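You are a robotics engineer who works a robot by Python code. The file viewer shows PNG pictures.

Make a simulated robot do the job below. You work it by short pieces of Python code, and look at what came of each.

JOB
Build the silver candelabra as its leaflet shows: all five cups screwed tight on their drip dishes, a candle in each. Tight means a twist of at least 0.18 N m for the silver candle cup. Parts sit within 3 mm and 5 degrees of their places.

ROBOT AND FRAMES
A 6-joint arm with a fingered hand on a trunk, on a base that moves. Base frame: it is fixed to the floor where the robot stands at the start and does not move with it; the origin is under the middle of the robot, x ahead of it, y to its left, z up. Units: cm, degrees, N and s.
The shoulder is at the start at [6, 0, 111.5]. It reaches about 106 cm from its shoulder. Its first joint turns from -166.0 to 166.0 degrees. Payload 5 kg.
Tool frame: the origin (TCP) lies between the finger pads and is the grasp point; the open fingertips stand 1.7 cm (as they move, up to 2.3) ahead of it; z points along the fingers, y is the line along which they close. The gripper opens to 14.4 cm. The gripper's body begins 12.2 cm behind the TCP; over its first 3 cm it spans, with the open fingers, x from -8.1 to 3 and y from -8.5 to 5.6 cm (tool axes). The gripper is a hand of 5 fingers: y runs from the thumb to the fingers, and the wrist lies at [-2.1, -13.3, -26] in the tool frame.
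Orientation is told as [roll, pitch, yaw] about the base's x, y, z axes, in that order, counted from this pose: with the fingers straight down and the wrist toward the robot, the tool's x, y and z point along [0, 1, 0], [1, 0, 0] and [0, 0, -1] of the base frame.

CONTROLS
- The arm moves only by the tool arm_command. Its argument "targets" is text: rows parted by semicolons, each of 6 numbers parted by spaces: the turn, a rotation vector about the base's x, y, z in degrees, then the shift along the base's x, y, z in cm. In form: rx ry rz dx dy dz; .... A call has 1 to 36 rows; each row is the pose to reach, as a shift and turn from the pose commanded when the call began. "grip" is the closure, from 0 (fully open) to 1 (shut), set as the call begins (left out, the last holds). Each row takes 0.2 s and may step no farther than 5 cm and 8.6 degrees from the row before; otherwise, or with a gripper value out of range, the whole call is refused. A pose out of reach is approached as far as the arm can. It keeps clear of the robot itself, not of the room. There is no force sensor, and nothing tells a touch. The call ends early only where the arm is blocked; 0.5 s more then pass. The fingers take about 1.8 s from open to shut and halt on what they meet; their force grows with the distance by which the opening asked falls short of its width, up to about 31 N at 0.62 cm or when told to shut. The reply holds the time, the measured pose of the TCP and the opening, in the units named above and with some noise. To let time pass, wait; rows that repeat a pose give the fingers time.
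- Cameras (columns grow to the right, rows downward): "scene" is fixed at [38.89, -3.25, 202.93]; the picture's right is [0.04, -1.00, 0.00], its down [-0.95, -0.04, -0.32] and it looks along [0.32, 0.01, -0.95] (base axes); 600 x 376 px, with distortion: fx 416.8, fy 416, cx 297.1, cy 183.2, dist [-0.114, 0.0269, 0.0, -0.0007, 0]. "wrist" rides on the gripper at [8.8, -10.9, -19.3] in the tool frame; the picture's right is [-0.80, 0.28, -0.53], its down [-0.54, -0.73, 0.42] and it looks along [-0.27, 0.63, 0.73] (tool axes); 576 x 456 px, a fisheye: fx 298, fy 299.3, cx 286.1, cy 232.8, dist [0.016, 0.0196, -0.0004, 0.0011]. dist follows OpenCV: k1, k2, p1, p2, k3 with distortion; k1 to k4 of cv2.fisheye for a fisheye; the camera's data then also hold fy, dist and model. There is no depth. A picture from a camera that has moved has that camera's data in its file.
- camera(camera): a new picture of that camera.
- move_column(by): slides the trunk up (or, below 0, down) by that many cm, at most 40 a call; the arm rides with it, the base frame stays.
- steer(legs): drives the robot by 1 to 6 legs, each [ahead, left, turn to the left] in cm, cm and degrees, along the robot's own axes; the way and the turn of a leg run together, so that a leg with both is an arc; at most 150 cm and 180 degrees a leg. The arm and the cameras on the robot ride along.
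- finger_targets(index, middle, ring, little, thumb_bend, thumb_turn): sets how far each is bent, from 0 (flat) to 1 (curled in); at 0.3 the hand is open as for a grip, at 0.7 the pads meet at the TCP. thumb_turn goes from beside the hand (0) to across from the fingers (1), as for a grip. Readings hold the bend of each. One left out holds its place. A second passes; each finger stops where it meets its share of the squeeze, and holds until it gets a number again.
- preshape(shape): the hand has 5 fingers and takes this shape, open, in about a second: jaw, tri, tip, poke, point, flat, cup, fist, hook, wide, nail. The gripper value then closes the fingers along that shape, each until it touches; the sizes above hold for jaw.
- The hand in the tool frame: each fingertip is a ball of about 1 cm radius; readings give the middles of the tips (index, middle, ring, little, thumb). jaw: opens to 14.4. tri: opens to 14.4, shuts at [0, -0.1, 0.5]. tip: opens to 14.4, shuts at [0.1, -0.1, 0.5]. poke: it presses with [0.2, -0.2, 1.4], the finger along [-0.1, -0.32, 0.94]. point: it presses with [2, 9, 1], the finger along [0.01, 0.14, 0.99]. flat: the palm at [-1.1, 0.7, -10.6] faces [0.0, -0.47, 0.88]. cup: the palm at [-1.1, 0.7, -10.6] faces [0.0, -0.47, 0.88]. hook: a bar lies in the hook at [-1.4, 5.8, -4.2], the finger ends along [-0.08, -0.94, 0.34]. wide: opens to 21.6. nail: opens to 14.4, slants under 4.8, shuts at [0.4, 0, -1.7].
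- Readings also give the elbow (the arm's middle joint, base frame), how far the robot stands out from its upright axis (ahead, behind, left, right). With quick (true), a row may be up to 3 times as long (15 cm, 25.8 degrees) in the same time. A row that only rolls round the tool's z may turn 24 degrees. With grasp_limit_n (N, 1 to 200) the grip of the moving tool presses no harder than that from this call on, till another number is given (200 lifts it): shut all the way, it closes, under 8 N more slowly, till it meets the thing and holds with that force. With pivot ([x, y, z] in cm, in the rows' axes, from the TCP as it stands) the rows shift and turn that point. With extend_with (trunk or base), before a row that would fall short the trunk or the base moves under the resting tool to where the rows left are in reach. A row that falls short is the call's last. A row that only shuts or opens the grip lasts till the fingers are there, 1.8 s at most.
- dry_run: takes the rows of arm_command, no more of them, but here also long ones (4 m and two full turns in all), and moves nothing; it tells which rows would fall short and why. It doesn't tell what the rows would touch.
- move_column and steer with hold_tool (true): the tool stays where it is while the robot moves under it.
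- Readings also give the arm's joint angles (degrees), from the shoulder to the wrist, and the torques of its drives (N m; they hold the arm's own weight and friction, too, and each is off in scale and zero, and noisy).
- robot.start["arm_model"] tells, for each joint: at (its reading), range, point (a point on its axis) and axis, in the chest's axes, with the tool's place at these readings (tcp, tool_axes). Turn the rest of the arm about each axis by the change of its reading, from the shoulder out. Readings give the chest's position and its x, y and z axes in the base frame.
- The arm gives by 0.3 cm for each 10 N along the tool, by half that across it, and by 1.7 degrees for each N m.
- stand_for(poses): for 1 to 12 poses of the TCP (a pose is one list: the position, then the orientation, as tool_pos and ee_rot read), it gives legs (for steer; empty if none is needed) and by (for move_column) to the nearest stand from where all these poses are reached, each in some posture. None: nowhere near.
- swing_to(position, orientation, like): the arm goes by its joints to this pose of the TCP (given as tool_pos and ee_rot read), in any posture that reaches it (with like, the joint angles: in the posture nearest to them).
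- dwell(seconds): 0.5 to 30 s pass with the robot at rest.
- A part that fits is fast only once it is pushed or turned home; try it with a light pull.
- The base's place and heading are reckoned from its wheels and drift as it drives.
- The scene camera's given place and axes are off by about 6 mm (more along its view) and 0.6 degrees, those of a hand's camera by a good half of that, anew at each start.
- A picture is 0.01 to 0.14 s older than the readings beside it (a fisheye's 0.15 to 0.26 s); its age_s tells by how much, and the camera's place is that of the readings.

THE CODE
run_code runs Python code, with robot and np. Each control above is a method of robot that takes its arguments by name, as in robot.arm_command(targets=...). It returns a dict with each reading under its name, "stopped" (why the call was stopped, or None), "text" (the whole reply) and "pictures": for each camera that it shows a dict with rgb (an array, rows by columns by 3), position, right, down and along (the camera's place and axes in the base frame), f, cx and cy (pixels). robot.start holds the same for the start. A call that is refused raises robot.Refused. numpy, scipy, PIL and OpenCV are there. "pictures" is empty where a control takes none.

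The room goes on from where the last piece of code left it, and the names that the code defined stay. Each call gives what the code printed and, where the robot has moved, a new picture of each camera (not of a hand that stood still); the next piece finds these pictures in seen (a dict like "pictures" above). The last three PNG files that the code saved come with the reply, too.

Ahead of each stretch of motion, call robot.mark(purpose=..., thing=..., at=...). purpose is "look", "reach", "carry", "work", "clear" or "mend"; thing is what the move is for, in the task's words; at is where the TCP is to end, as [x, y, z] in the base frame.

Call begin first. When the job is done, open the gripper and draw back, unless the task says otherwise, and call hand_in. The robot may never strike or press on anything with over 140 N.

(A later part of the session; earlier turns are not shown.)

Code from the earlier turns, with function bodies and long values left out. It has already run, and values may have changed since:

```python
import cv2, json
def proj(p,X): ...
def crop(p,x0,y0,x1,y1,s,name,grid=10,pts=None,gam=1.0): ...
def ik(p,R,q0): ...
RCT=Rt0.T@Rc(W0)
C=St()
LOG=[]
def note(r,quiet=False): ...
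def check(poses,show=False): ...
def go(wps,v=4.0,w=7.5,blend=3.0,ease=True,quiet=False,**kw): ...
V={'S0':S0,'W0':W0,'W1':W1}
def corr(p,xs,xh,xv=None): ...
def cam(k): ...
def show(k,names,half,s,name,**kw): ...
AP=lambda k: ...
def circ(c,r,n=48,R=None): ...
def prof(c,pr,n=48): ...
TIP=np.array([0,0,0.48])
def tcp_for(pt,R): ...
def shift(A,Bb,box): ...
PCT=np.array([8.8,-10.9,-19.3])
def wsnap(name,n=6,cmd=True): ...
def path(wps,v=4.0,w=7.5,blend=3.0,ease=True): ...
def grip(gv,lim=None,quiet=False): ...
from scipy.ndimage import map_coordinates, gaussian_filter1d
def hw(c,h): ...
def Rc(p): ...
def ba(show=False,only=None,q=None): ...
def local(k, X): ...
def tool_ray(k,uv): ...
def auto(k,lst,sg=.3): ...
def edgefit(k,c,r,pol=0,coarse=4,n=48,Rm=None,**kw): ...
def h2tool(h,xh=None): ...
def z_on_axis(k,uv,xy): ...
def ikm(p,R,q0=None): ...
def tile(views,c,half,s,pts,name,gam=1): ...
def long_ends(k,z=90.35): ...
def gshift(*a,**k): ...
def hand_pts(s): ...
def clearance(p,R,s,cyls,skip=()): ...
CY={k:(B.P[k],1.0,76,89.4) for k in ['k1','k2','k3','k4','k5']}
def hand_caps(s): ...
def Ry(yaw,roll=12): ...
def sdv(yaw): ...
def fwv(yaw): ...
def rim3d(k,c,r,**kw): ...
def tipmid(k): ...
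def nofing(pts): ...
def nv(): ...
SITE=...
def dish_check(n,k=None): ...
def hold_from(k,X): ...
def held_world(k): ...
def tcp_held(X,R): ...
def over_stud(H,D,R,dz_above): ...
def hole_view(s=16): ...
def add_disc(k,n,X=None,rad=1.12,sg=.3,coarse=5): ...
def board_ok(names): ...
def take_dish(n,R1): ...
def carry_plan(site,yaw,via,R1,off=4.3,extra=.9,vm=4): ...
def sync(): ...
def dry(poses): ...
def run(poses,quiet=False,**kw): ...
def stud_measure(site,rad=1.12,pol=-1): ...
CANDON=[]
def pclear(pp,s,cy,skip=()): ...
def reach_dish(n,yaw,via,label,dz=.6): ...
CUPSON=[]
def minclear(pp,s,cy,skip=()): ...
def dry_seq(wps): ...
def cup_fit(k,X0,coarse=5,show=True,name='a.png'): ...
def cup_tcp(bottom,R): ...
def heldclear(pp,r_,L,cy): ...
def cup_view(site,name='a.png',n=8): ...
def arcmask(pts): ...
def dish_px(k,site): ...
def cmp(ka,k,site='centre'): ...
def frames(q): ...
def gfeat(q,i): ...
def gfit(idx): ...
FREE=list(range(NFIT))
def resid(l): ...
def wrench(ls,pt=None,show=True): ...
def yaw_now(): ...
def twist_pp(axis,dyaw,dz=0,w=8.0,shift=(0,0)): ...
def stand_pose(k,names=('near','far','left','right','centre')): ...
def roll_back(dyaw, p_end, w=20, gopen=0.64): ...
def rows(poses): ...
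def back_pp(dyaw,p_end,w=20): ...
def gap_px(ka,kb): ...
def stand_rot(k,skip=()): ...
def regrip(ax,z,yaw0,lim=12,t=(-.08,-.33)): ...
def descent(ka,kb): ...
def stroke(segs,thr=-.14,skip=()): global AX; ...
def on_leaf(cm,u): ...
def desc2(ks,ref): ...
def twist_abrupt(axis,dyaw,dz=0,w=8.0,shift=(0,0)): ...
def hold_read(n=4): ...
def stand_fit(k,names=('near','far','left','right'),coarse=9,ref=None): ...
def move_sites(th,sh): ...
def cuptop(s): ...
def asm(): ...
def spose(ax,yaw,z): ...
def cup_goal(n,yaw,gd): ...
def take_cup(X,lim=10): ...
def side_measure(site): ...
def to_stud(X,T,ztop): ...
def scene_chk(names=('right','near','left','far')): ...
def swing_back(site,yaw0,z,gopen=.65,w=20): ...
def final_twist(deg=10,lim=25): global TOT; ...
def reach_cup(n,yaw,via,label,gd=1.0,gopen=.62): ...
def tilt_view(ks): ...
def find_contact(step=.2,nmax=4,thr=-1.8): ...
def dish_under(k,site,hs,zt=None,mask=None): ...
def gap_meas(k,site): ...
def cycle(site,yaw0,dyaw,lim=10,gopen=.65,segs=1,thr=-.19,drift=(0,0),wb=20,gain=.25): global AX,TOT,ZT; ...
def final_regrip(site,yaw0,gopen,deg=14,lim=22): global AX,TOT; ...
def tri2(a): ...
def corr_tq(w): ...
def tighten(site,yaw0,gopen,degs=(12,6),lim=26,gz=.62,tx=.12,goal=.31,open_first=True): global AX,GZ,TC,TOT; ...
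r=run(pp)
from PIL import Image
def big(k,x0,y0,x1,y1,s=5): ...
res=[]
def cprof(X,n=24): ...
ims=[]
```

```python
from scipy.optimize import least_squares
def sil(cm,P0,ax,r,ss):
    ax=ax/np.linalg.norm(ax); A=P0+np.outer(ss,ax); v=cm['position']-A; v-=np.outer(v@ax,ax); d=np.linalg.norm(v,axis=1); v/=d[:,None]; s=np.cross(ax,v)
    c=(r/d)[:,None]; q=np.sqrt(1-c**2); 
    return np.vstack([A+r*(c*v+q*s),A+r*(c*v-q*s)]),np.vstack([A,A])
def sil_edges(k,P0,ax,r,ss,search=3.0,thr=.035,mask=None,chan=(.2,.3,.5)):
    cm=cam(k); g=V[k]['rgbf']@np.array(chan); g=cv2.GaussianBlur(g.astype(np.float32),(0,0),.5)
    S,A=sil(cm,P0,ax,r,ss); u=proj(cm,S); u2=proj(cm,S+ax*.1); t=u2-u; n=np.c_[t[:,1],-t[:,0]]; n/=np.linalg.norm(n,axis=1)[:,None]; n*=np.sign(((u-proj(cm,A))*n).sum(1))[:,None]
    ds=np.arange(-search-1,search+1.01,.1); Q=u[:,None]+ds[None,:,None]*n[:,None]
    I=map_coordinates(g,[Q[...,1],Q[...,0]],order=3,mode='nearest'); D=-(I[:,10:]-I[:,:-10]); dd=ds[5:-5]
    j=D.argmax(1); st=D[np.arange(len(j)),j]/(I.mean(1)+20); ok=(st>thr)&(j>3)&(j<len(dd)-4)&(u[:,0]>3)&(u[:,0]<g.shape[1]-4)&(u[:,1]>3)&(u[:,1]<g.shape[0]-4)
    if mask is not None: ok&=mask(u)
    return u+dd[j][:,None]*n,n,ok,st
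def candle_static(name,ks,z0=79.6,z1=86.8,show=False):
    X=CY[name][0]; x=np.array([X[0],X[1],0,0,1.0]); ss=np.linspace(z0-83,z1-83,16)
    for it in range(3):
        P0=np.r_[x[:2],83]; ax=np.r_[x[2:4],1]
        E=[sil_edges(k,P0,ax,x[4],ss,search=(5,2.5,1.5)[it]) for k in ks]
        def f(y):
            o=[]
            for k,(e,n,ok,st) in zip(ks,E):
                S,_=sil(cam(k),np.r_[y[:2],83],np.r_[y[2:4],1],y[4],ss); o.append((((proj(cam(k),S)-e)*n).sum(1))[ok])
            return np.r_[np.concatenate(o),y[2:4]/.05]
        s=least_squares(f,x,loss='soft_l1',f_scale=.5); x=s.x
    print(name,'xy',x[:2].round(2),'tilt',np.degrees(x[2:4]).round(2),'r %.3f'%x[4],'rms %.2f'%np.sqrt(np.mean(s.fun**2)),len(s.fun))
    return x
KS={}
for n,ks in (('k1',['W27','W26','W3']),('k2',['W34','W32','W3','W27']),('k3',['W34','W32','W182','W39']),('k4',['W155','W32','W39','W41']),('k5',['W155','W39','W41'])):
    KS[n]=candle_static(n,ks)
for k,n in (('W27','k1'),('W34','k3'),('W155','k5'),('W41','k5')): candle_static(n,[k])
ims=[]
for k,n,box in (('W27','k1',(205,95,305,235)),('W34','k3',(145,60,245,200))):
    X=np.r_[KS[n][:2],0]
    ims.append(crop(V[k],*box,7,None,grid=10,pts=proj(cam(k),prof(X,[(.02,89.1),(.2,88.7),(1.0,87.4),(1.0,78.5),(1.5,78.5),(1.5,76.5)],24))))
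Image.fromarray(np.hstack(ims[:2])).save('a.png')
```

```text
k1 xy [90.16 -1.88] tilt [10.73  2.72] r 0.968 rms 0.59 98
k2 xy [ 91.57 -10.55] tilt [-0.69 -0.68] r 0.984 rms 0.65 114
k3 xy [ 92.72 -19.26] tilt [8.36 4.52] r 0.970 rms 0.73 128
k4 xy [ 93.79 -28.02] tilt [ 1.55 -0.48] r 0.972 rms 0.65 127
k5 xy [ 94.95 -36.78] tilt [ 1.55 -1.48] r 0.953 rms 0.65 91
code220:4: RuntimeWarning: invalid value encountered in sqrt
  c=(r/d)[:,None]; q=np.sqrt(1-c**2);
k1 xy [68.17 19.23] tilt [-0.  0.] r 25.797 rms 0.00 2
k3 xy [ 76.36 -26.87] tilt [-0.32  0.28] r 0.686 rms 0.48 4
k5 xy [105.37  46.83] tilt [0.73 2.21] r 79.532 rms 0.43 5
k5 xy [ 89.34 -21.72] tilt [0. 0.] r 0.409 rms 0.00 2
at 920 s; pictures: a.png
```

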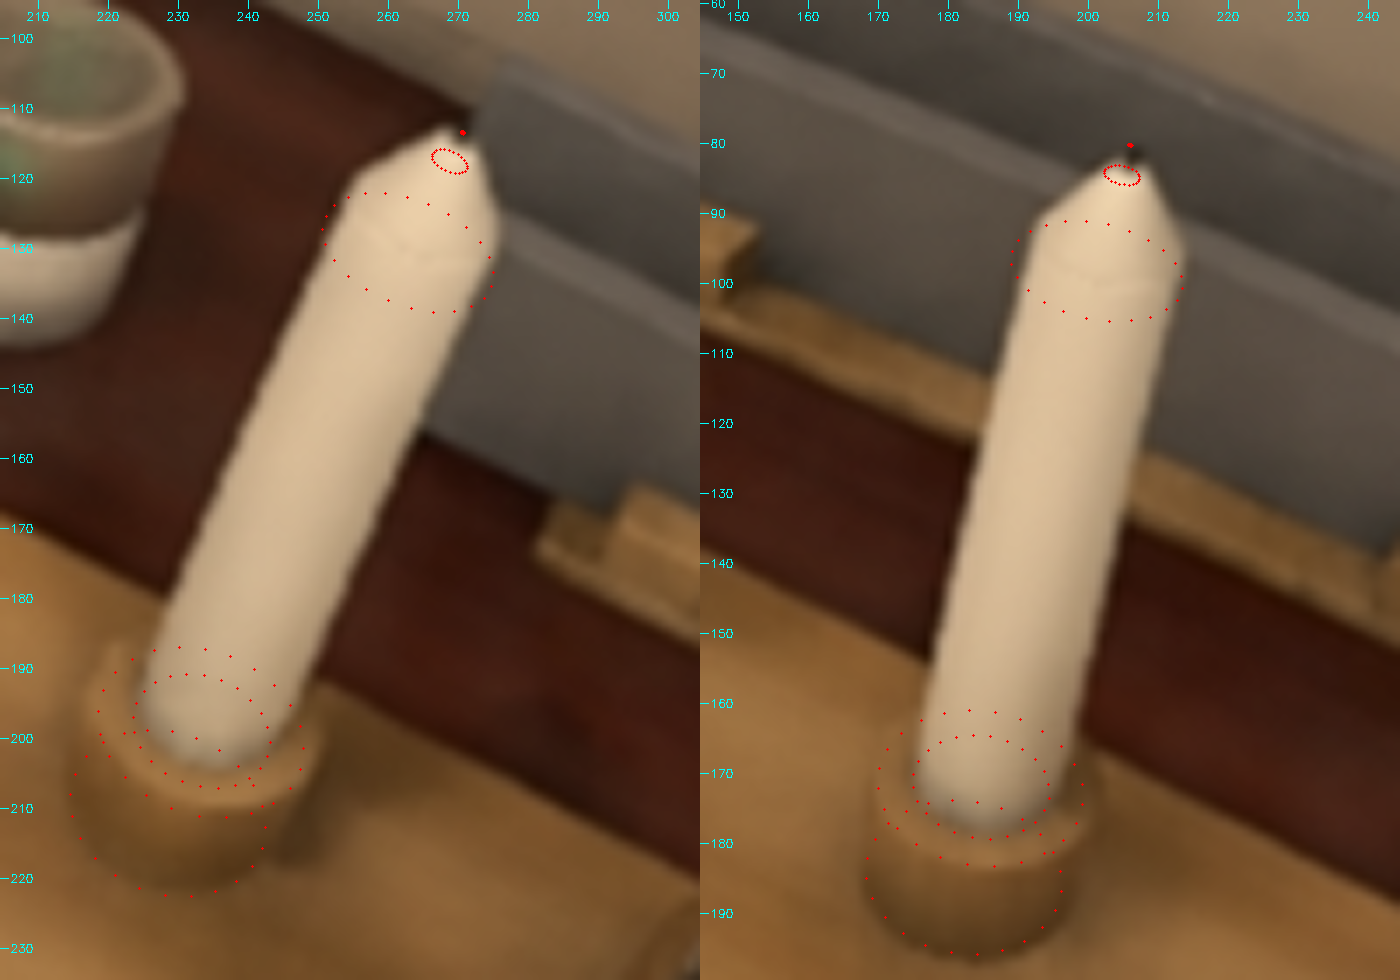

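```python
def sil(cm,P0,ax,r,ss):
    r=np.broadcast_to(r,len(ss))[:,None]
    ax=ax/np.linalg.norm(ax); A=P0+np.outer(ss,ax); v=cm['position']-A; v-=np.outer(v@ax,ax); d=np.linalg.norm(v,axis=1); v/=d[:,None]; s=np.cross(ax,v)
    c=r/d[:,None]; q=np.sqrt(1-c**2); 
    return np.vstack([A+r*(c*v+q*s),A+r*(c*v-q*s)]),np.vstack([A,A])
def candle_static(name,ks,z0=79.6,z1=87.3):
    X=CY[name][0]; x=np.array([X[0],X[1],0,0,.97,-.012]); ss=np.linspace(z0-83,z1-83,16)
    for it in range(3):
        P0=np.r_[x[:2],83]; ax=np.r_[x[2:4],1]
        E=[sil_edges(k,P0,ax,x[4]+x[5]*ss,ss,search=(5,3,2.5)[it]) for k in ks]
        def f(y):
            o=[]
            for k,(e,n,ok,st) in zip(ks,E):
                S,_=sil(cam(k),np.r_[y[:2],83],np.r_[y[2:4],1],y[4]+y[5]*ss,ss); o.append((((proj(cam(k),S)-e)*n).sum(1))[ok])
            return np.r_[np.concatenate(o),y[2:4]/.01,(y[:2]-X[:2])/.3]
        s=least_squares(f,x,loss='soft_l1',f_scale=.5); x=s.x
    print(name,'xy',x[:2].round(2),'tilt',np.degrees(x[2:4]).round(2),'r %.3f taper %.4f'%(x[4],x[5]),'r bottom %.3f top %.3f'%(x[4]-6.5*x[5],x[4]+4.85*x[5]),'rms %.2f'%np.sqrt(np.mean(s.fun**2)),len(s.fun))
    return x
for n,ks in (('k1',['W27','W26','W3']),('k2',['W34','W32','W3','W27']),('k3',['W34','W32','W182','W39']),('k4',['W155','W32','W39','W41']),('k5',['W155','W39','W41'])):
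    KS[n]=candle_static(n,ks)
for k,n in (('W27','k1'),('W34','k3'),('W155','k5'),('W41','k5')): candle_static(n,[k])
q0=LOG[-1]['joint angles']
def qq(p,yaw,roll=0,q=None):
    q,e=ik(np.array(p,float),Ry(yaw,roll),q if q is not None else [-10,0,0,90,0,100,0]); return q.round(0),round(e,2)
print(C.q)
for n,p in (('k1',(90.2,-1.9,85.5)),('k3',(92.4,-19.2,85.5)),('k5',(94.9,-36.7,85.5)),('left',(62.65,33.3,104)),('far',(71,22.1,106.5)),('near',(55,21.3,106.5)),('centre',(63,21.75,110)),('right',(63.5,10.3,104))):
    for yaw in (-40,0,40,80): print(n,yaw,*qq(p,yaw))
```

```text
k1 xy [90.15 -1.88] tilt [ 0.   -0.02] r 0.978 taper -0.0241 r bottom 1.135 top 0.861 rms 0.16 100
k2 xy [ 91.6  -10.53] tilt [-0.19 -0.14] r 0.988 taper -0.0265 r bottom 1.160 top 0.859 rms 0.63 123
k3 xy [ 92.7  -19.27] tilt [-0.04  0.05] r 0.980 taper -0.0239 r bottom 1.136 top 0.865 rms 0.51 132
k4 xy [ 93.79 -28.03] tilt [ 0.13 -0.01] r 0.977 taper -0.0231 r bottom 1.128 top 0.865 rms 0.23 132
k5 xy [ 94.98 -36.81] tilt [ 0.14 -0.15] r 0.974 taper -0.0228 r bottom 1.123 top 0.864 rms 0.57 94
k1 xy [90.14 -1.88] tilt [ 0.   -0.01] r 0.974 taper -0.0234 r bottom 1.126 top 0.860 rms 0.14 36
k3 xy [ 92.38 -19.53] tilt [-0.01  0.02] r 0.966 taper -0.0245 r bottom 1.126 top 0.848 rms 0.27 36
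k5 xy [ 94.88 -36.75] tilt [-0.06 -0.11] r 0.978 taper -0.0246 r bottom 1.138 top 0.859 rms 0.10 36
k5 xy [ 94.9 -36.7] tilt [0.72 0.12] r 0.930 taper -0.0092 r bottom 0.990 top 0.885 rms 0.77 32
[-51.   40.6   0.   57.3 -80.4 142.4  81. ]
k1 -40 [-10.  33.   0.  81. -54.  55.  58.] 0.0
k1 0 [ -2.  29.   0.  88. -10.  30.  -4.] 0.0
k1 40 [  6.  37.   0.  76.  22.  54. -81.] 0.0
k1 80 [   8.   56.    0.   43.    8.   98. -123.] 0.0
k3 -40 [  6.  36.   0.  77. -44.  46.  42.] 0.0
k3 0 [ 14.  36.   0.  78.   7.  37. -35.] 0.0
k3 40 [ 20.  48.   0.  56.  17.  71. -94.] 0.0
k3 80 [  20.   76.    0.    7.   -6.  125. -136.] 3.34
k5 -40 [ 20.  48.   0.  57. -31.  48.  17.] 0.0
k5 0 [ 27.  53.   0.  48.   8.  55. -53.] 0.0
k5 40 [  31.   70.    0.   19.    7.   95. -101.] 3.86
k5 80 [  30.   82.    0.   -2.  -10.  133. -144.] 11.64
left -40 [-54.  20.   0.  75. -71. 108.  62.] 0.0
left 0 [-50.   6.   0.  93. -51.  70.  42.] 0.0
left 40 [-39.   2.   0.  97. -12.  51. -15.] 0.0
left 80 [-30.  10.   0.  87.  12.  71. -80.] 0.0
far -40 [-40.  15.   0.  78. -67.  98.  54.] 0.0
far 0 [-33.   4.   0.  92. -41.  64.  24.] 0.0
far 40 [-22.   4.   0.  91.  -1.  58. -39.] 0.0
far 80 [-15.  16.   0.  76.   9.  87. -96.] 0.0
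near -40 [-53.  -4.   0. 100. -70. 105.  63.] 0.0
near 0 [-47. -17.   0. 113. -50.  72.  36.] 0.0
near 40 [-31. -20.   0. 115.  -8.  57. -27.] 0.0
near 80 [-20.  -9.   0. 106.  12.  79. -91.] 0.0
centre -40 [-46.   5.   0.  85. -70. 106.  54.] 0.0
centre 0 [-39.  -7.   0.  98. -45.  71.  26.] 0.0
centre 40 [-26.  -8.   0.  99.  -6.  62. -35.] 0.0
centre 80 [-17.   3.   0.  87.   8.  87. -93.] 0.0
right -40 [-34.  -6.   0. 106. -62.  86.  58.] 0.0
right 0 [-24. -16.   0. 115. -34.  56.  17.] 0.0
right 40 [ -9. -13.   0. 112.   8.  59. -57.] 0.0
right 80 [  -3.    1.    0.   99.   11.   89. -111.] 0.0
at 920 s; pictures: none, as the robot has not moved
```

```python
seenv=set()
for i,l in enumerate(LOG):
    o=l.get('opening'); ft=l.get('fingertips')
    if ft is None or o is None: continue
    if o<2.2 and ft[1][2]<-5:
        key=(round(o,1),tuple(np.round(ft[0],1)),tuple(np.round(ft[4],1)))
        if key not in seenv: seenv.add(key); print(i,round(l['time']),o,ft[0],ft[4])
for n in KS: CY[n]=(np.r_[KS[n][:2],89.15],1.0,76,89.3)
def world(ex=()):
    d=dict(CY); d.update(asm()); 
    for e in ex: d.pop(e,None)
    return d
if 'left' not in CUPSON: CUPSON.append('left')
TCK=np.array([-.09,-.28,0]); ZG=86.6
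def kpose(n,yaw,z=ZG): R=Ry(yaw,0); return np.r_[KS[n][:2],z]-R@TCK,R
pe,Re=kpose('k1',0)
p0=C.p.copy()
wps=[(p0+[0,0,3.0],C.R),(p0+[2,0,6.5],Ry(-82,0)),((77,22,101),Ry(-45,0)),((87,4,95),Ry(-8,0)),(pe+[0,0,5],Re),(pe,Re)]
pp=path(wps,v=[2,3,4.2,4.2,3.5,1.8],w=7.5,blend=2.0)
print(len(pp),check(pp,True),dry(pp)); print(minclear(pp,3.3,world(('d_left','s_left'))))
print(minclear(pp[3:],3.3,world(('d_left','s_left','k1'))))
```

```text
40 96 2.0 [-0.01, 1.8, 0.61] [-0.08, -2.04, 0.37]
41 101 1.95 [-0.01, 1.8, 0.61] [0.09, -2.12, 0.38]
43 105 1.95 [-0.01, 1.8, 0.61] [0.04, -2.08, 0.34]
47 117 1.77 [0.13, 1.83, 0.52] [0.05, -1.88, 0.4]
48 123 1.6 [0.06, 1.96, 0.55] [0.11, -1.85, 0.42]
49 125 1.61 [0.07, 1.87, 0.65] [0.01, -1.75, 0.33]
118 290 2.19 [0.03, 2.01, 0.65] [0.01, -2.64, 0.34]
121 295 2.18 [0.03, 1.89, 0.61] [0.11, -2.58, 0.39]
123 299 2.14 [0.06, 1.96, 0.54] [0.13, -2.48, 0.43]
128 311 2.17 [0.07, 1.87, 0.56] [0.0, -2.62, 0.44]
181 429 2.16 [0.07, 1.97, 0.58] [0.06, -2.57, 0.43]
186 445 2.19 [0.1, 1.97, 0.67] [0.08, -2.59, 0.39]
205 482 2.16 [-0.04, 2.07, 0.65] [0.2, -2.65, 0.32]
207 485 2.17 [0.05, 2.03, 0.57] [0.05, -2.78, 0.4]
217 507 2.14 [0.15, 1.97, 0.6] [0.14, -2.57, 0.52]
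323 721 2.09 [0.07, 1.99, 0.59] [-0.01, -2.57, 0.36]
324 724 2.16 [0.08, 2.05, 0.65] [-0.07, -2.49, 0.41]
332 741 2.18 [0.14, 2.08, 0.54] [-0.05, -2.56, 0.49]
406 880 2.16 [0.14, 2.0, 0.64] [0.05, -2.63, 0.41]
418 916 2.11 [0.19, 2.02, 0.64] [-0.24, -2.51, 0.35]
420 917 2.07 [0.19, 2.02, 0.64] [-0.3, -2.55, 0.38]
421 918 2.05 [0.19, 2.02, 0.64] [-0.08, -2.46, 0.46]
424 920 2.05 [0.19, 2.02, 0.64] [-0.05, -2.46, 0.37]
check: rows 22 max step 13.3 end [ -2.  29.   0.  87. -11.  32.  -4.] min|J6| 32.0 ok
22 True (True, 'every row is in reach')
[(-0.4, 'ledge', 13, 13), (-0.32, 'k1', 3, 20), (-0.32, 'k1', 3, 21), (-0.3, 'k1', 3, 19)]
[(-0.4, 'ledge', 13, 10), (-0.03, 'ledge', 13, 11), (0.3, 'ledge', 13, 9), (0.52, 'ledge', 13, 12)]
at 920 s; pictures: scene, wrist
```

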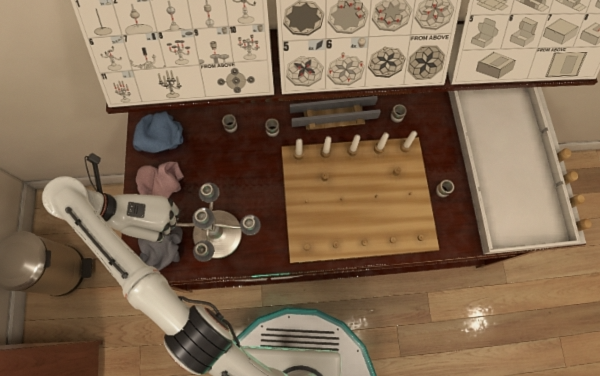

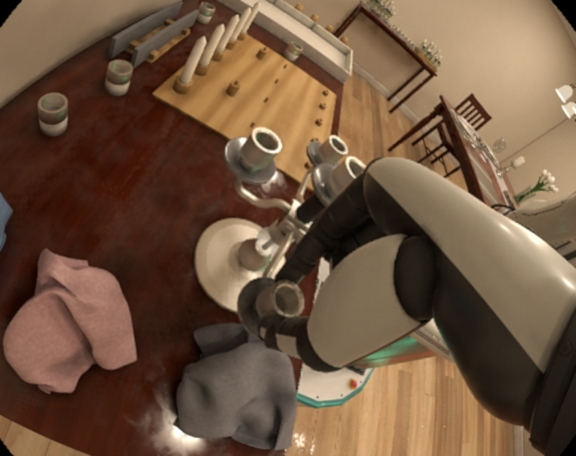

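```python
def cand_cy(n,c,zt):  # zt = wick top
    return {n:(c,.95,zt-12.7,zt-1.3),n+'b':(c,.55,zt-1.3,zt-.75),n+'t':(c,.25,zt-.75,zt)}
ONB=['k1','k2','k3','k4','k5']; CTIP={}
def world(ex=()):
    d={k:v for k,v in CY.items() if not k.startswith('k')}
    for n in ONB: d.update(cand_cy(n,KS[n],89.2))
    d.update({k:v for k,v in asm().items() if not k.startswith('k_')})
    for s in CANDON: d.update(cand_cy('k_'+s,SITE[s],SITE[s][2]+14.7))
    for e in ex:
        for suf in ('','b','t'): d.pop(e+suf,None)
    return d
TCK=np.array([-.09,-.08,0]); ZG=86.6
pe,Re=kpose('k1',0)
wps=[(p0+[0,0,2.8],C.R),(p0+[2.5,-.5,5.5],Ry(-80,0)),((75,24,100.5),Ry(-42,0)),((81,9,94.5),Ry(-10,0)),(pe+[-1.2,1.8,5.2],Re),(pe+[0,0,3],Re),(pe,Re)]
pp=path(wps,v=[2,3,4.2,4.2,4,2.5,1.6],w=7.5,blend=2.0)
print(len(pp),check(pp,True),dry(pp)); print(minclear(pp,3.3,world(('d_left','s_left','c_left'))))
print(minclear(pp,3.3,world(('d_left','s_left','k1','c_left')))); print(minclear(pp,3.3,{'c':asm()['c_left']}))
```

```text
check: rows 23 max step 11.8 end [ -2.  28.   0.  87. -11.  32.  -4.] min|J6| 32.0 ok
23 True (True, 'every row is in reach')
[(0.31, 'k1t', 3, 21), (0.31, 'k1t', 3, 22), (0.33, 'k1t', 3, 20), (0.44, 'k1t', 3, 19)]
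[(1.26, 'ledge', 13, 15), (1.38, 'ledge', 13, 16), (1.41, 'c_far', 10, 9), (1.99, 'ledge', 13, 14)]
[(0.5, 'c', 10, 0), (1.26, 'ledge', 13, 15), (1.38, 'ledge', 13, 16), (1.49, 'c', 10, 1)]
at 920 s; pictures: scene, wrist
```

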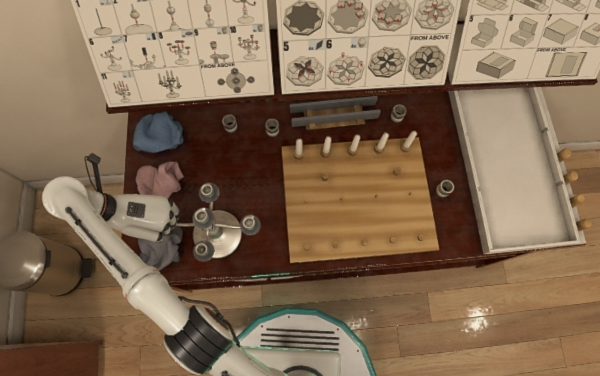

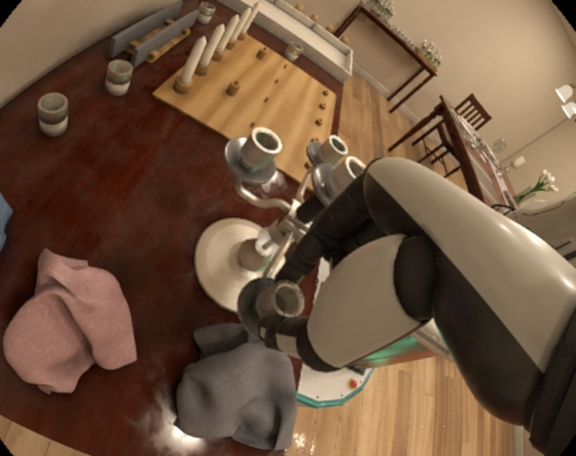

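```python
wps=[(p0+[0,0,2.8],C.R),(p0+[2.5,-.5,6],Ry(-80,0)),((75,25,101),Ry(-42,0)),((81,13,94),Ry(-12,0)),(pe+[-1.0,5.5,3.2],Re),(pe+[0,0,2.6],Re),(pe,Re)]
pp=path(wps,v=[2,3,4.2,4.2,4,2.8,1.5],w=7.5,blend=2.0)
print(len(pp),check(pp,True),dry(pp)); print(minclear(pp[:-5],3.3,world(('d_left','s_left','c_left'))))
m=minclear(pp,3.3,world(('d_left','s_left','k1','c_left'))); print(m)
print([ (i,clearance(p,R,3.3,cand_cy('k1',KS['k1'],89.2))) for i,(p,R) in enumerate(pp) if i>12])
```

```text
check: rows 23 max step 12.4 end [ -2.  28.   0.  87. -11.  32.  -4.] min|J6| 32.0 ok
23 True (True, 'every row is in reach')
[(1.38, 'c_far', 10, 9), (1.47, 'c_far', 10, 10), (1.53, 'k1', 10, 17), (2.1, 'ledge', 13, 15)]
[(1.38, 'c_far', 10, 9), (1.47, 'c_far', 10, 10), (2.1, 'ledge', 13, 15), (2.22, 'ledge', 13, 16)]
[(13, (np.float64(2.82), 'ledge', 13)), (14, (np.float64(2.4), 'ledge', 13)), (15, (np.float64(2.1), 'ledge', 13)), (16, (np.float64(2.22), 'ledge', 13)), (17, (np.float64(1.53), 'k1', 10)), (18, (np.float64(0.92), 'k1t', 3)), (19, (np.float64(0.43), 'k1t', 3)), (20, (np.float64(0.33), 'k1t', 3)), (21, (np.float64(0.31), 'k1t', 3)), (22, (np.float64(0.31), 'k1t', 3))]
at 920 s; pictures: scene, wrist
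```

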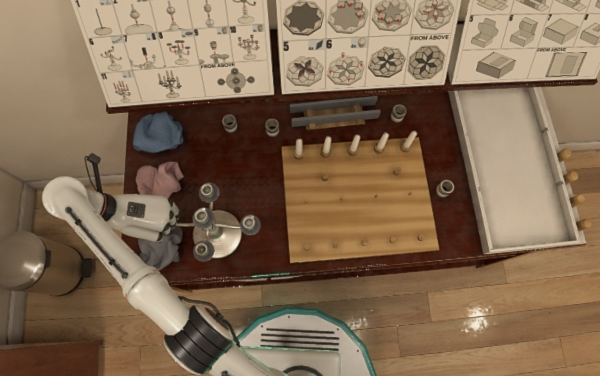

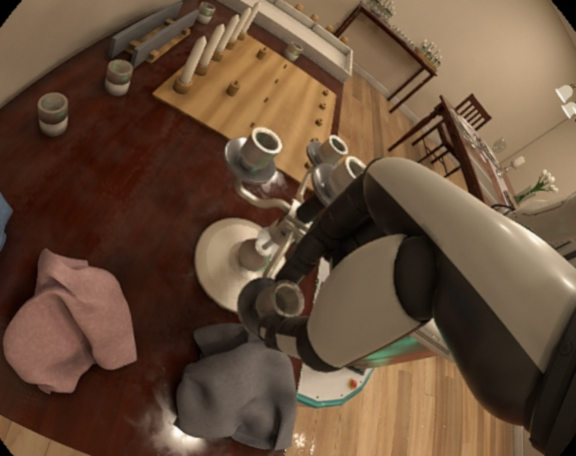

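```python
wps=[(p0+[0,0,2.8],C.R),(p0+[2.5,-.3,6],Ry(-80,0)),((76.5,26,101),Ry(-42,0)),((81.5,13,94),Ry(-12,0)),(pe+[-1.0,5.5,3.2],Re),(pe+[0,0,2.7],Re),(pe+[0,0,.9],Re)]
pp=path(wps,v=[2,3,4.2,4.2,4,2.8,1.5],w=7.5,blend=2.0)
m=minclear(pp,3.3,world(('d_left','s_left','k1','c_left'))); print(m); assert m[0][0]>1.8
robot.mark(purpose='clear',thing='silver candle cup',at=[float(x) for x in C.p+[0,0,2.8]])
grip(.66,quiet=True)
robot.mark(purpose='reach',thing='candle',at=[float(x) for x in pe])
r=run(pp); FREE.append(len(LOG)-1)
k=nv(); wsnap(k); print(k,r['fingertips'])
def kprof(X,zt=89.15,n=24): return prof(np.r_[X[:2],zt],[(.02,0),(.2,-.3),(.86,-1.3),(1.07,-10.55)],n)
crop(V[k],215,245,345,375,8,'a.png',grid=10,pts=proj(cam(k),kprof(KS['k1'])))
```

```text
[(1.63, 'c_far', 10, 10), (2.12, 'ledge', 13, 16), (2.19, 'ledge', 13, 15), (2.24, 'ledge', 13, 17)]
Traceback (most recent call last):
  File "code225", line 3, in <module>
    m=minclear(pp,3.3,world(('d_left','s_left','k1','c_left'))); print(m); assert m[0][0]>1.8
                                                                                  ^^^^^^^^^^^
AssertionError
at 920 s; pictures: none, as the robot has not moved
```

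```python
wps=[(p0+[0,0,2.8],C.R),(p0+[2.5,-.3,6],Ry(-80,0)),((77,26,101),Ry(-42,0)),((82.3,12,94),Ry(-12,0)),(pe+[-1.0,5.5,3.2],Re),(pe+[0,0,2.7],Re),(pe+[0,0,.9],Re)]
pp=path(wps,v=[2,3,4.2,4.2,4,2.8,1.5],w=7.5,blend=2.0)
m=minclear(pp,3.3,world(('d_left','s_left','k1','c_left'))); print(m); assert m[0][0]>1.8
robot.mark(purpose='clear',thing='silver candle cup',at=[float(x) for x in C.p+[0,0,2.8]])
grip(.66,quiet=True)
robot.mark(purpose='reach',thing='candle',at=[float(x) for x in pe])
r=run(pp); FREE.append(len(LOG)-1)
k=nv(); wsnap(k); print(k,r['fingertips'])
def kprof(X,zt=89.15,n=24): return prof(np.r_[X[:2],zt],[(.02,0),(.2,-.3),(.86,-1.3),(1.07,-10.55)],n)
crop(V[k],215,245,345,375,8,'a.png',grid=10,pts=proj(cam(k),kprof(KS['k1'])))
```

```text
[(2.13, 'ledge', 13, 15), (2.13, 'ledge', 13, 16), (2.17, 'c_far', 10, 10), (2.24, 'ledge', 13, 17)]
t 926.7 pos [90.29, -1.76, 87.67] rot [0.0, 0.1, -0.3] dp [0.06 0.03 0.17] dr [ 0.   0.1 -0.3] open 4.97 stop None 
  q [-2.0, 27.2, 0.0, 87.3, -11.5, 33.0, -3.9] tq [0.91, -31.25, 0.28, -15.82, -0.22, -2.11, 0.11] chest 97.42
W228 [[0.06, 3.42, 0.56], [-1.23, -0.63, -6.62], [-3.53, -1.01, -7.81], [-5.05, -1.19, -8.76], [0.01, -3.6, 0.46]]
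at 927 s; pictures: scene, wrist, a.png
```

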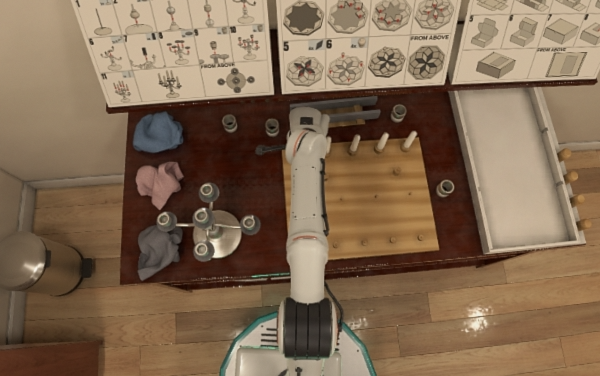

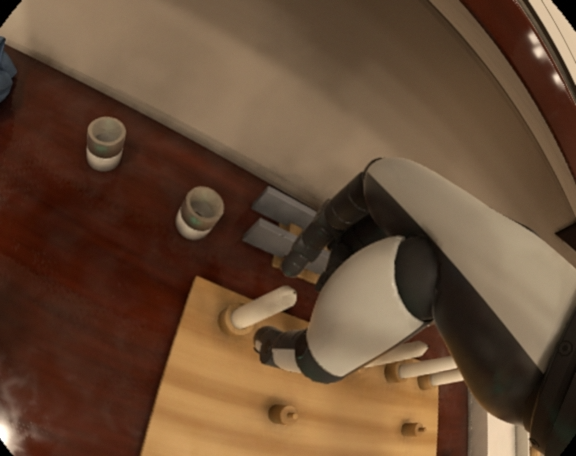

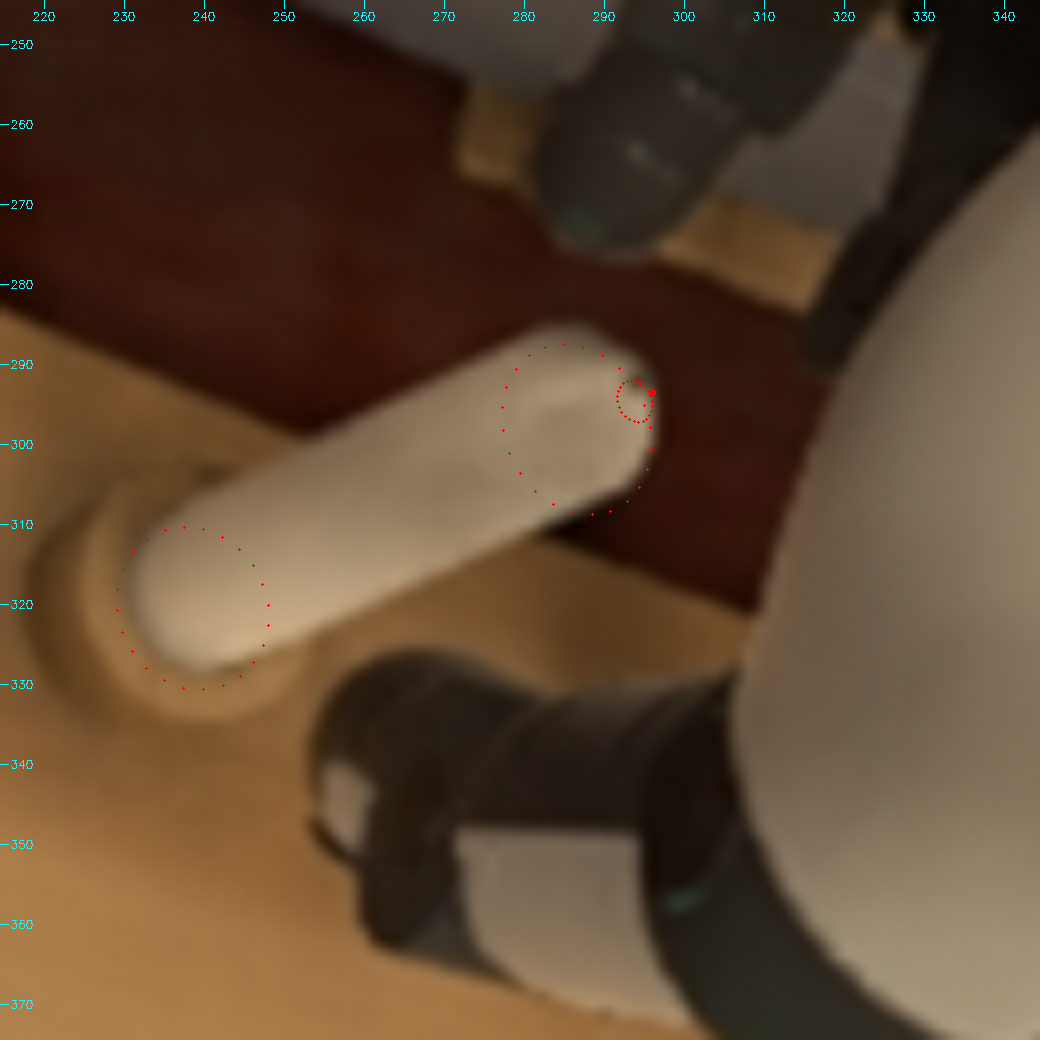

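```python
from scipy.spatial import ConvexHull
KL=12.35; KRB=1.06; KCH=0.0
def kmodel(P,tilt,st,L=None,rb=None,n=72):
    # P: axis point (3) in tool frame; st: distance from P up to wax tip; axis = tool +z tilted
    L=KL if L is None else L; rb=KRB if rb is None else rb
    ax=np.r_[tilt,1.]; ax/=np.linalg.norm(ax); e1=np.cross([0,1,0],ax); e1/=np.linalg.norm(e1); e2=np.cross(ax,e1)
    ss=np.r_[0,np.linspace(1,L-KCH,24)]; rr=np.r_[.2,np.minimum(.86+.024*(ss[1:]-1),rb)]
    if KCH>0: ss=np.r_[ss,L]; rr=np.r_[rr,rb-KCH]
    th=np.linspace(0,2*np.pi,n,endpoint=False); cir=np.outer(np.cos(th),e1)+np.outer(np.sin(th),e2)
    return (P+np.outer(ss-st,ax))[:,None]+rr[:,None,None]*cir[None],ss,ax
def tproj(k,Pt): return proj(cam(k),V[k]['tp']+Pt.reshape(-1,3)@V[k]['tR'].T)
def outline(k,M,ss,step=1.5):
    u=tproj(k,M); S=np.repeat(ss,M.shape[1]); h=ConvexHull(u); vs=h.vertices; P=u[np.r_[vs,vs[0]]]; Sv=S[np.r_[vs,vs[0]]]
    d=np.r_[0,np.cumsum(np.linalg.norm(np.diff(P,axis=0),axis=1))]; t=np.arange(0,d[-1],step)
    Q=np.c_[np.interp(t,d,P[:,0]),np.interp(t,d,P[:,1])]; s=np.interp(t,d,Sv); tg=np.roll(Q,-1,0)-np.roll(Q,1,0); n=np.c_[tg[:,1],-tg[:,0]]; n/=np.linalg.norm(n,axis=1)[:,None]
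    n*=np.sign(((Q-Q.mean(0))*n).sum(1))[:,None]
    near=np.linalg.norm(u[None]-Q[:,None],axis=2)<5
    return Q,n,s,near
def find_edges(k,Q,n,search,chan=(.2,.3,.5),pol=1):
    g=cv2.GaussianBlur((V[k]['rgbf']@np.array(chan)).astype(np.float32),(0,0),.5)
    ds=np.arange(-search-.5,search+.51,.1); X=Q[:,None]+ds[None,:,None]*n[:,None]
    I=map_coordinates(g,[X[...,1],X[...,0]],order=3,mode='nearest'); D=-(I[:,10:]-I[:,:-10]); dd=ds[5:-5]
    D=np.abs(D) if pol==0 else D*pol
    j=D.argmax(1); st=D[np.arange(len(j)),j]; ok=(j>1)&(j<len(dd)-2)
    return Q+dd[j][:,None]*n,st,ok
def kfit(k,x0,sig,smax=99,mask=None,thr=5,show=None,searches=(4,2.5,1.5),pol=1,verbose=True):
    # x = (x,y at z_tool=.5, tilt x, tilt y, st, L, rb)
    x0=np.array(x0,float); x=x0.copy(); sig=np.array(sig,float)
    mk=lambda y:kmodel(np.r_[y[:2],.5],y[2:4],y[4],y[5],y[6])
    for se in searches:
        M,ss,ax=mk(x); Q,n,s,near=outline(k,M,ss); E,st,ok=find_edges(k,Q,n,se,pol=pol); ok&=(st>thr)&(s<smax)
        if mask is not None: ok&=mask(Q,s)
        def f(y):
            u=tproj(k,mk(y)[0]); sup=np.where(near[ok],n[ok]@u.T,-1e9).max(1)
            return np.r_[(sup-(E[ok]*n[ok]).sum(1))/.3,(y-x0)/sig]
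        r=least_squares(f,x,loss='soft_l1',x_scale=sig,diff_step=None); x=r.x
    M,ss,ax=mk(x); bot=np.r_[x[:2],.5]+ax*(x[5]-x[4]); res=r.fun[:-7]*.3
    if verbose: print('  ',k,'pinch',x[:2].round(2),'tilt',np.degrees(x[2:4]).round(2),'st %.2f L %.2f rb %.3f'%tuple(x[4:]),'bottom',bot.round(2),'rms %.2f n %d'%(np.sqrt(np.mean(res**2)),ok.sum()))
    if show:
        Q2=outline(k,M,ss)[0]; im=crop(V[k],205,265,325,355,10,None,grid=10,pts=Q2)
        for u,v in E[ok]: cv2.circle(im,(int(round((u-205+.5)*10)),int(round((v-265+.5)*10))),1,(0,255,0),-1)
        Image.fromarray(im).save(show)
    return x,bot
def kstand(k,n,show=None):
    v=V[k]; t=v['tR'].T@(np.r_[KS[n][:2],v['tp'][2]-.5]-v['tp']); a=v['tR'].T@np.array([0,0,-1.]); st=88.85-(v['tp'][2]-.5)
    return kfit(k,[t[0],t[1],a[0],a[1],st,KL,KRB],[.5,.5,.004,.004,.1,1e-3,1e-3],smax=9.5,show=show,mask=lambda Q,s:s>.6)
x,bot=kstand(k,'k1','a.png'); print(V[k]['raw'],V[k]['tp'])
v=V[k]; print('st nominal',88.85-(v['tp'][2]-.5))
tt=v['tR'].T@(np.r_[KS['k1'][:2],v['tp'][2]-.5]-v['tp']); print(tt)
for nm,t,rr in (('index',v['tips'][0],.95),('thumb',v['tips'][4],.95)): print(nm,tproj(k,t))
```

```text
W228 pinch [0.12 0.01] tilt [0.12 0.12] st 1.92 L 12.35 rb 1.060 bottom [ 0.14  0.03 10.93] rms 0.24 n 82
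(array([90.29, -1.76, 87.67]), array([90.16676059, -2.03546812, 87.59529869]), array([90.23356477, -1.78750154, 87.5       ])) [90.23010845 -1.86098988 87.5884329 ]
st nominal 1.7615671042459695
[-0.0165471  -0.07647598  0.50000919]
index [[292.38059435 265.74144929]]
thumb [[267.78057839 339.94917238]]
at 927 s; pictures: a.png
```

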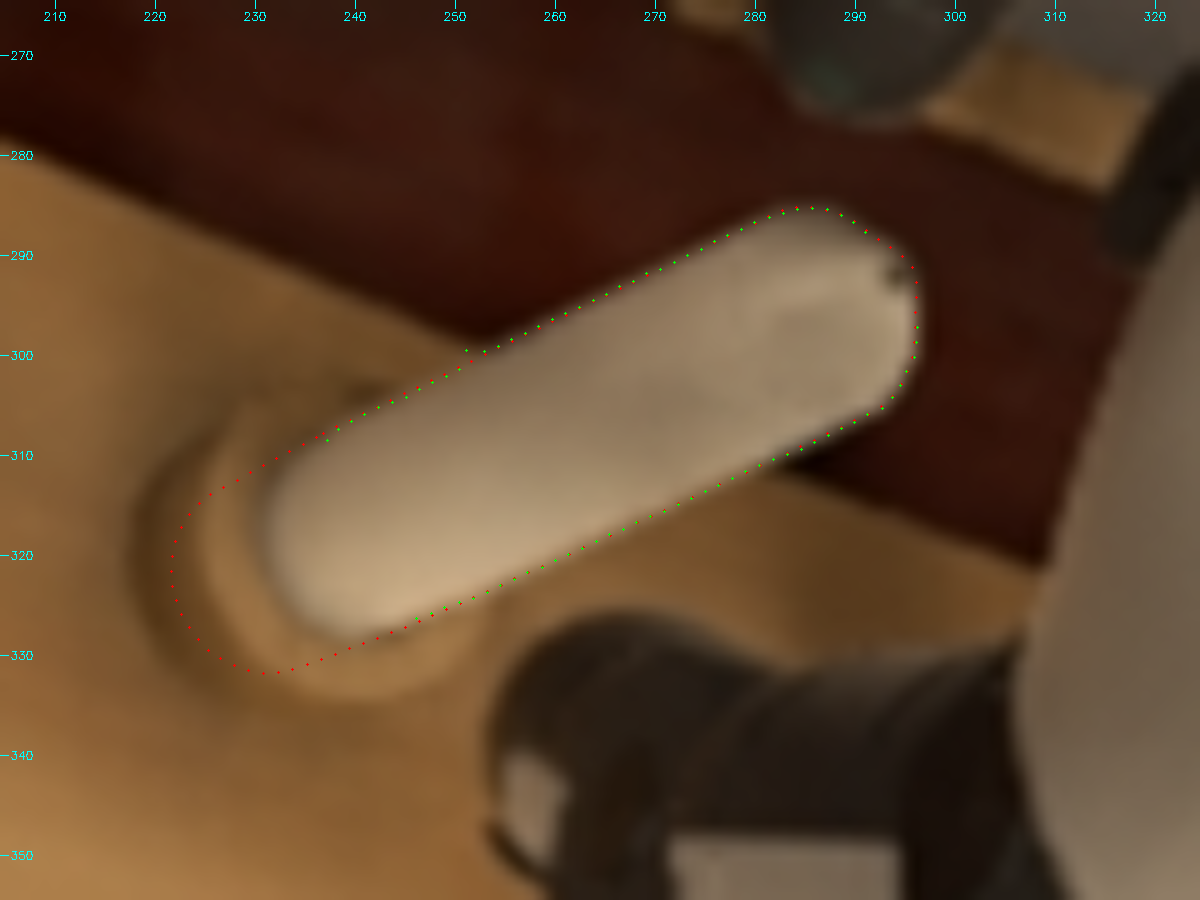

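```python
TCK=np.array([.02,-.06,0])
d=C.R@np.r_[np.array([.15,-.03])-TCK[:2],0]
pp=path([(np.r_[C.p[:2]+d[:2],ZG],C.R)],v=1.5)
r=run(pp); FREE.append(len(LOG)-1)
k=nv(); wsnap(k); x_open,_=kstand(k,'k1'); print(88.85-(V[k]['tp'][2]-.5))
if np.linalg.norm(x_open[:2]-TCK[:2])<.25:
    r=grip(1.0,10); print(r['fingertips']); w=wrench(LOG[-1:])
    k=nv(); wsnap(k)
    TM=lambda Q,s:~(((Q[:,1]>304)&(Q[:,0]>252))|((Q[:,1]<296)&(Q[:,0]>268)&(Q[:,0]<296)))
    x_g,bot=kfit(k,x_open,[.3,.3,.03,.03,.03,1e-3,1e-3],smax=9.5,mask=lambda Q,s:TM(Q,s)&(s>.6),show='a.png')
```

```text
t 927.9 pos [90.27, -1.54, 86.7] rot [-0.1, 0.1, -0.3] dp [0.01 0.12 0.1 ] dr [-0.1  0.1 -0.3] open 4.97 stop None 
  q [-2.2, 27.8, 0.0, 87.7, -11.5, 31.8, -3.1] tq [1.04, -31.44, 0.37, -14.92, -0.13, -2.2, -0.01] chest 97.42
   W229 pinch [-0.21 -0.  ] tilt [0.22 0.14] st 2.73 L 12.35 rb 1.060 bottom [-0.18  0.02 10.12] rms 0.16 n 88
2.7054473476017336
t 930.0 pos [90.28, -1.54, 86.69] rot [-0.1, 0.1, -0.3] dp [0.02 0.12 0.09] dr [-0.1  0.1 -0.3] open 1.5 stop None 
  q [-2.2, 27.8, 0.0, 87.7, -11.5, 31.8, -3.1] tq [0.53, -30.78, 0.24, -15.6, -0.15, -2.17, 0.03] chest 97.42
[[0.17, 1.6, 0.62], [-1.2, -0.56, -6.99], [-3.56, -1.02, -8.08], [-5.12, -1.17, -9.0], [0.01, -1.81, 0.43]]
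  on cup: F [ 0.4  0.4 -0.8] Mz 0.077 +- 0.073 resid [-0.32  0.52  0.26  0.04 -0.01 -0.04]
   W230 pinch [-0.13 -0.1 ] tilt [-0.61  1.33] st 2.73 L 12.35 rb 1.060 bottom [-0.23  0.12 10.12] rms 0.18 n 28
at 930 s; pictures: scene, wrist, a.png
```

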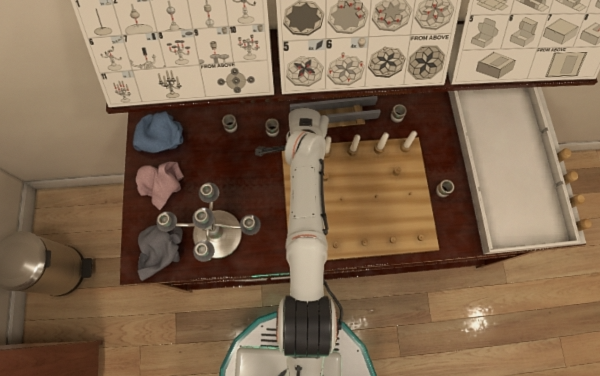

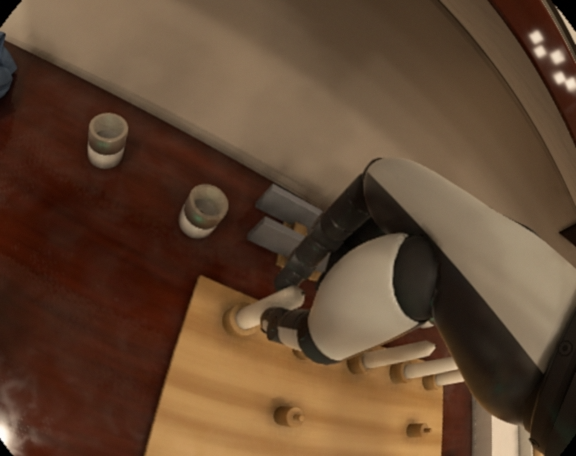

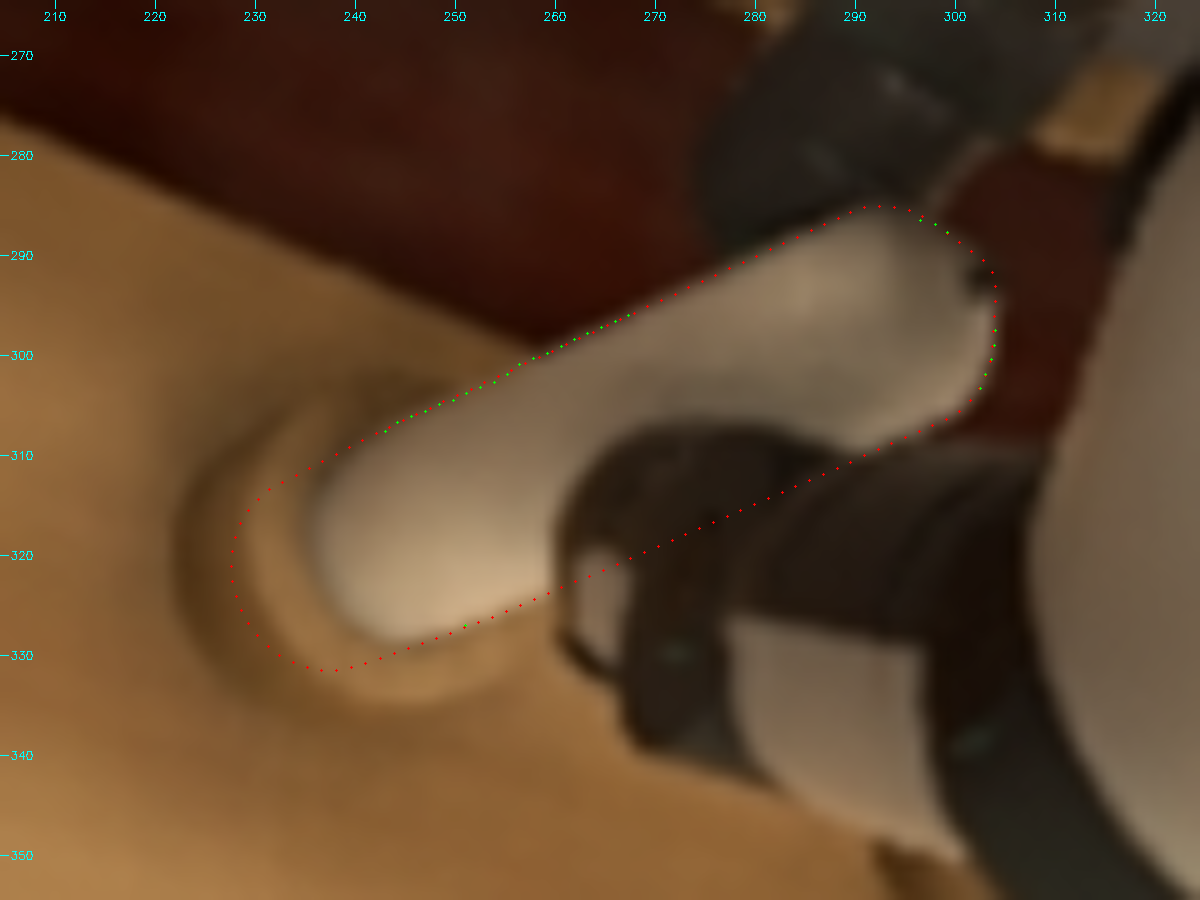

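```python
robot.mark(purpose='carry',thing='candle',at=[62.7,33.3,102.0])
pp=path([(C.p+[0,0,2.8],C.R)],v=1.2)
r=run(pp); print(r['fingertips']); w=wrench(LOG[-1:])
k=nv(); wsnap(k)
TM=lambda Q,s:~(((Q[:,1]>304)&(Q[:,0]>257)&(Q[:,0]<297))|((Q[:,1]<296)&(Q[:,0]>272)&(Q[:,0]<296)))
x_l,bot=kfit(k,x_open,[.15,.15,.01,.01,.03,.6,.05],mask=lambda Q,s:TM(Q,s)&(s>.6),show='a.png')
```

```text
t 931.6 pos [90.21, -1.71, 89.59] rot [0.0, 0.1, -0.3] dp [-0.05 -0.05  0.19] dr [ 0.   0.1 -0.3] open 1.44 stop None 
  q [-2.1, 26.4, 0.0, 85.8, -12.2, 35.7, -4.6] tq [-0.08, -30.42, 0.39, -16.26, -0.29, -2.03, 0.09] chest 97.42
[[0.07, 1.45, 0.5], [-1.19, -0.26, -8.43], [-3.45, -0.47, -9.28], [-5.18, -0.78, -10.12], [0.01, -1.81, 0.43]]
  on cup: F [-0.1  0.5 -0.4] Mz 0.015 +- 0.073 resid [-0.93  0.61 -0.12 -0.1   0.12  0.02]
   W231 pinch [-0.12 -0.11] tilt [0.24 0.42] st 2.74 L 11.73 rb 1.017 bottom [-0.09 -0.05  9.49] rms 0.25 n 70
at 932 s; pictures: scene, wrist, a.png
```

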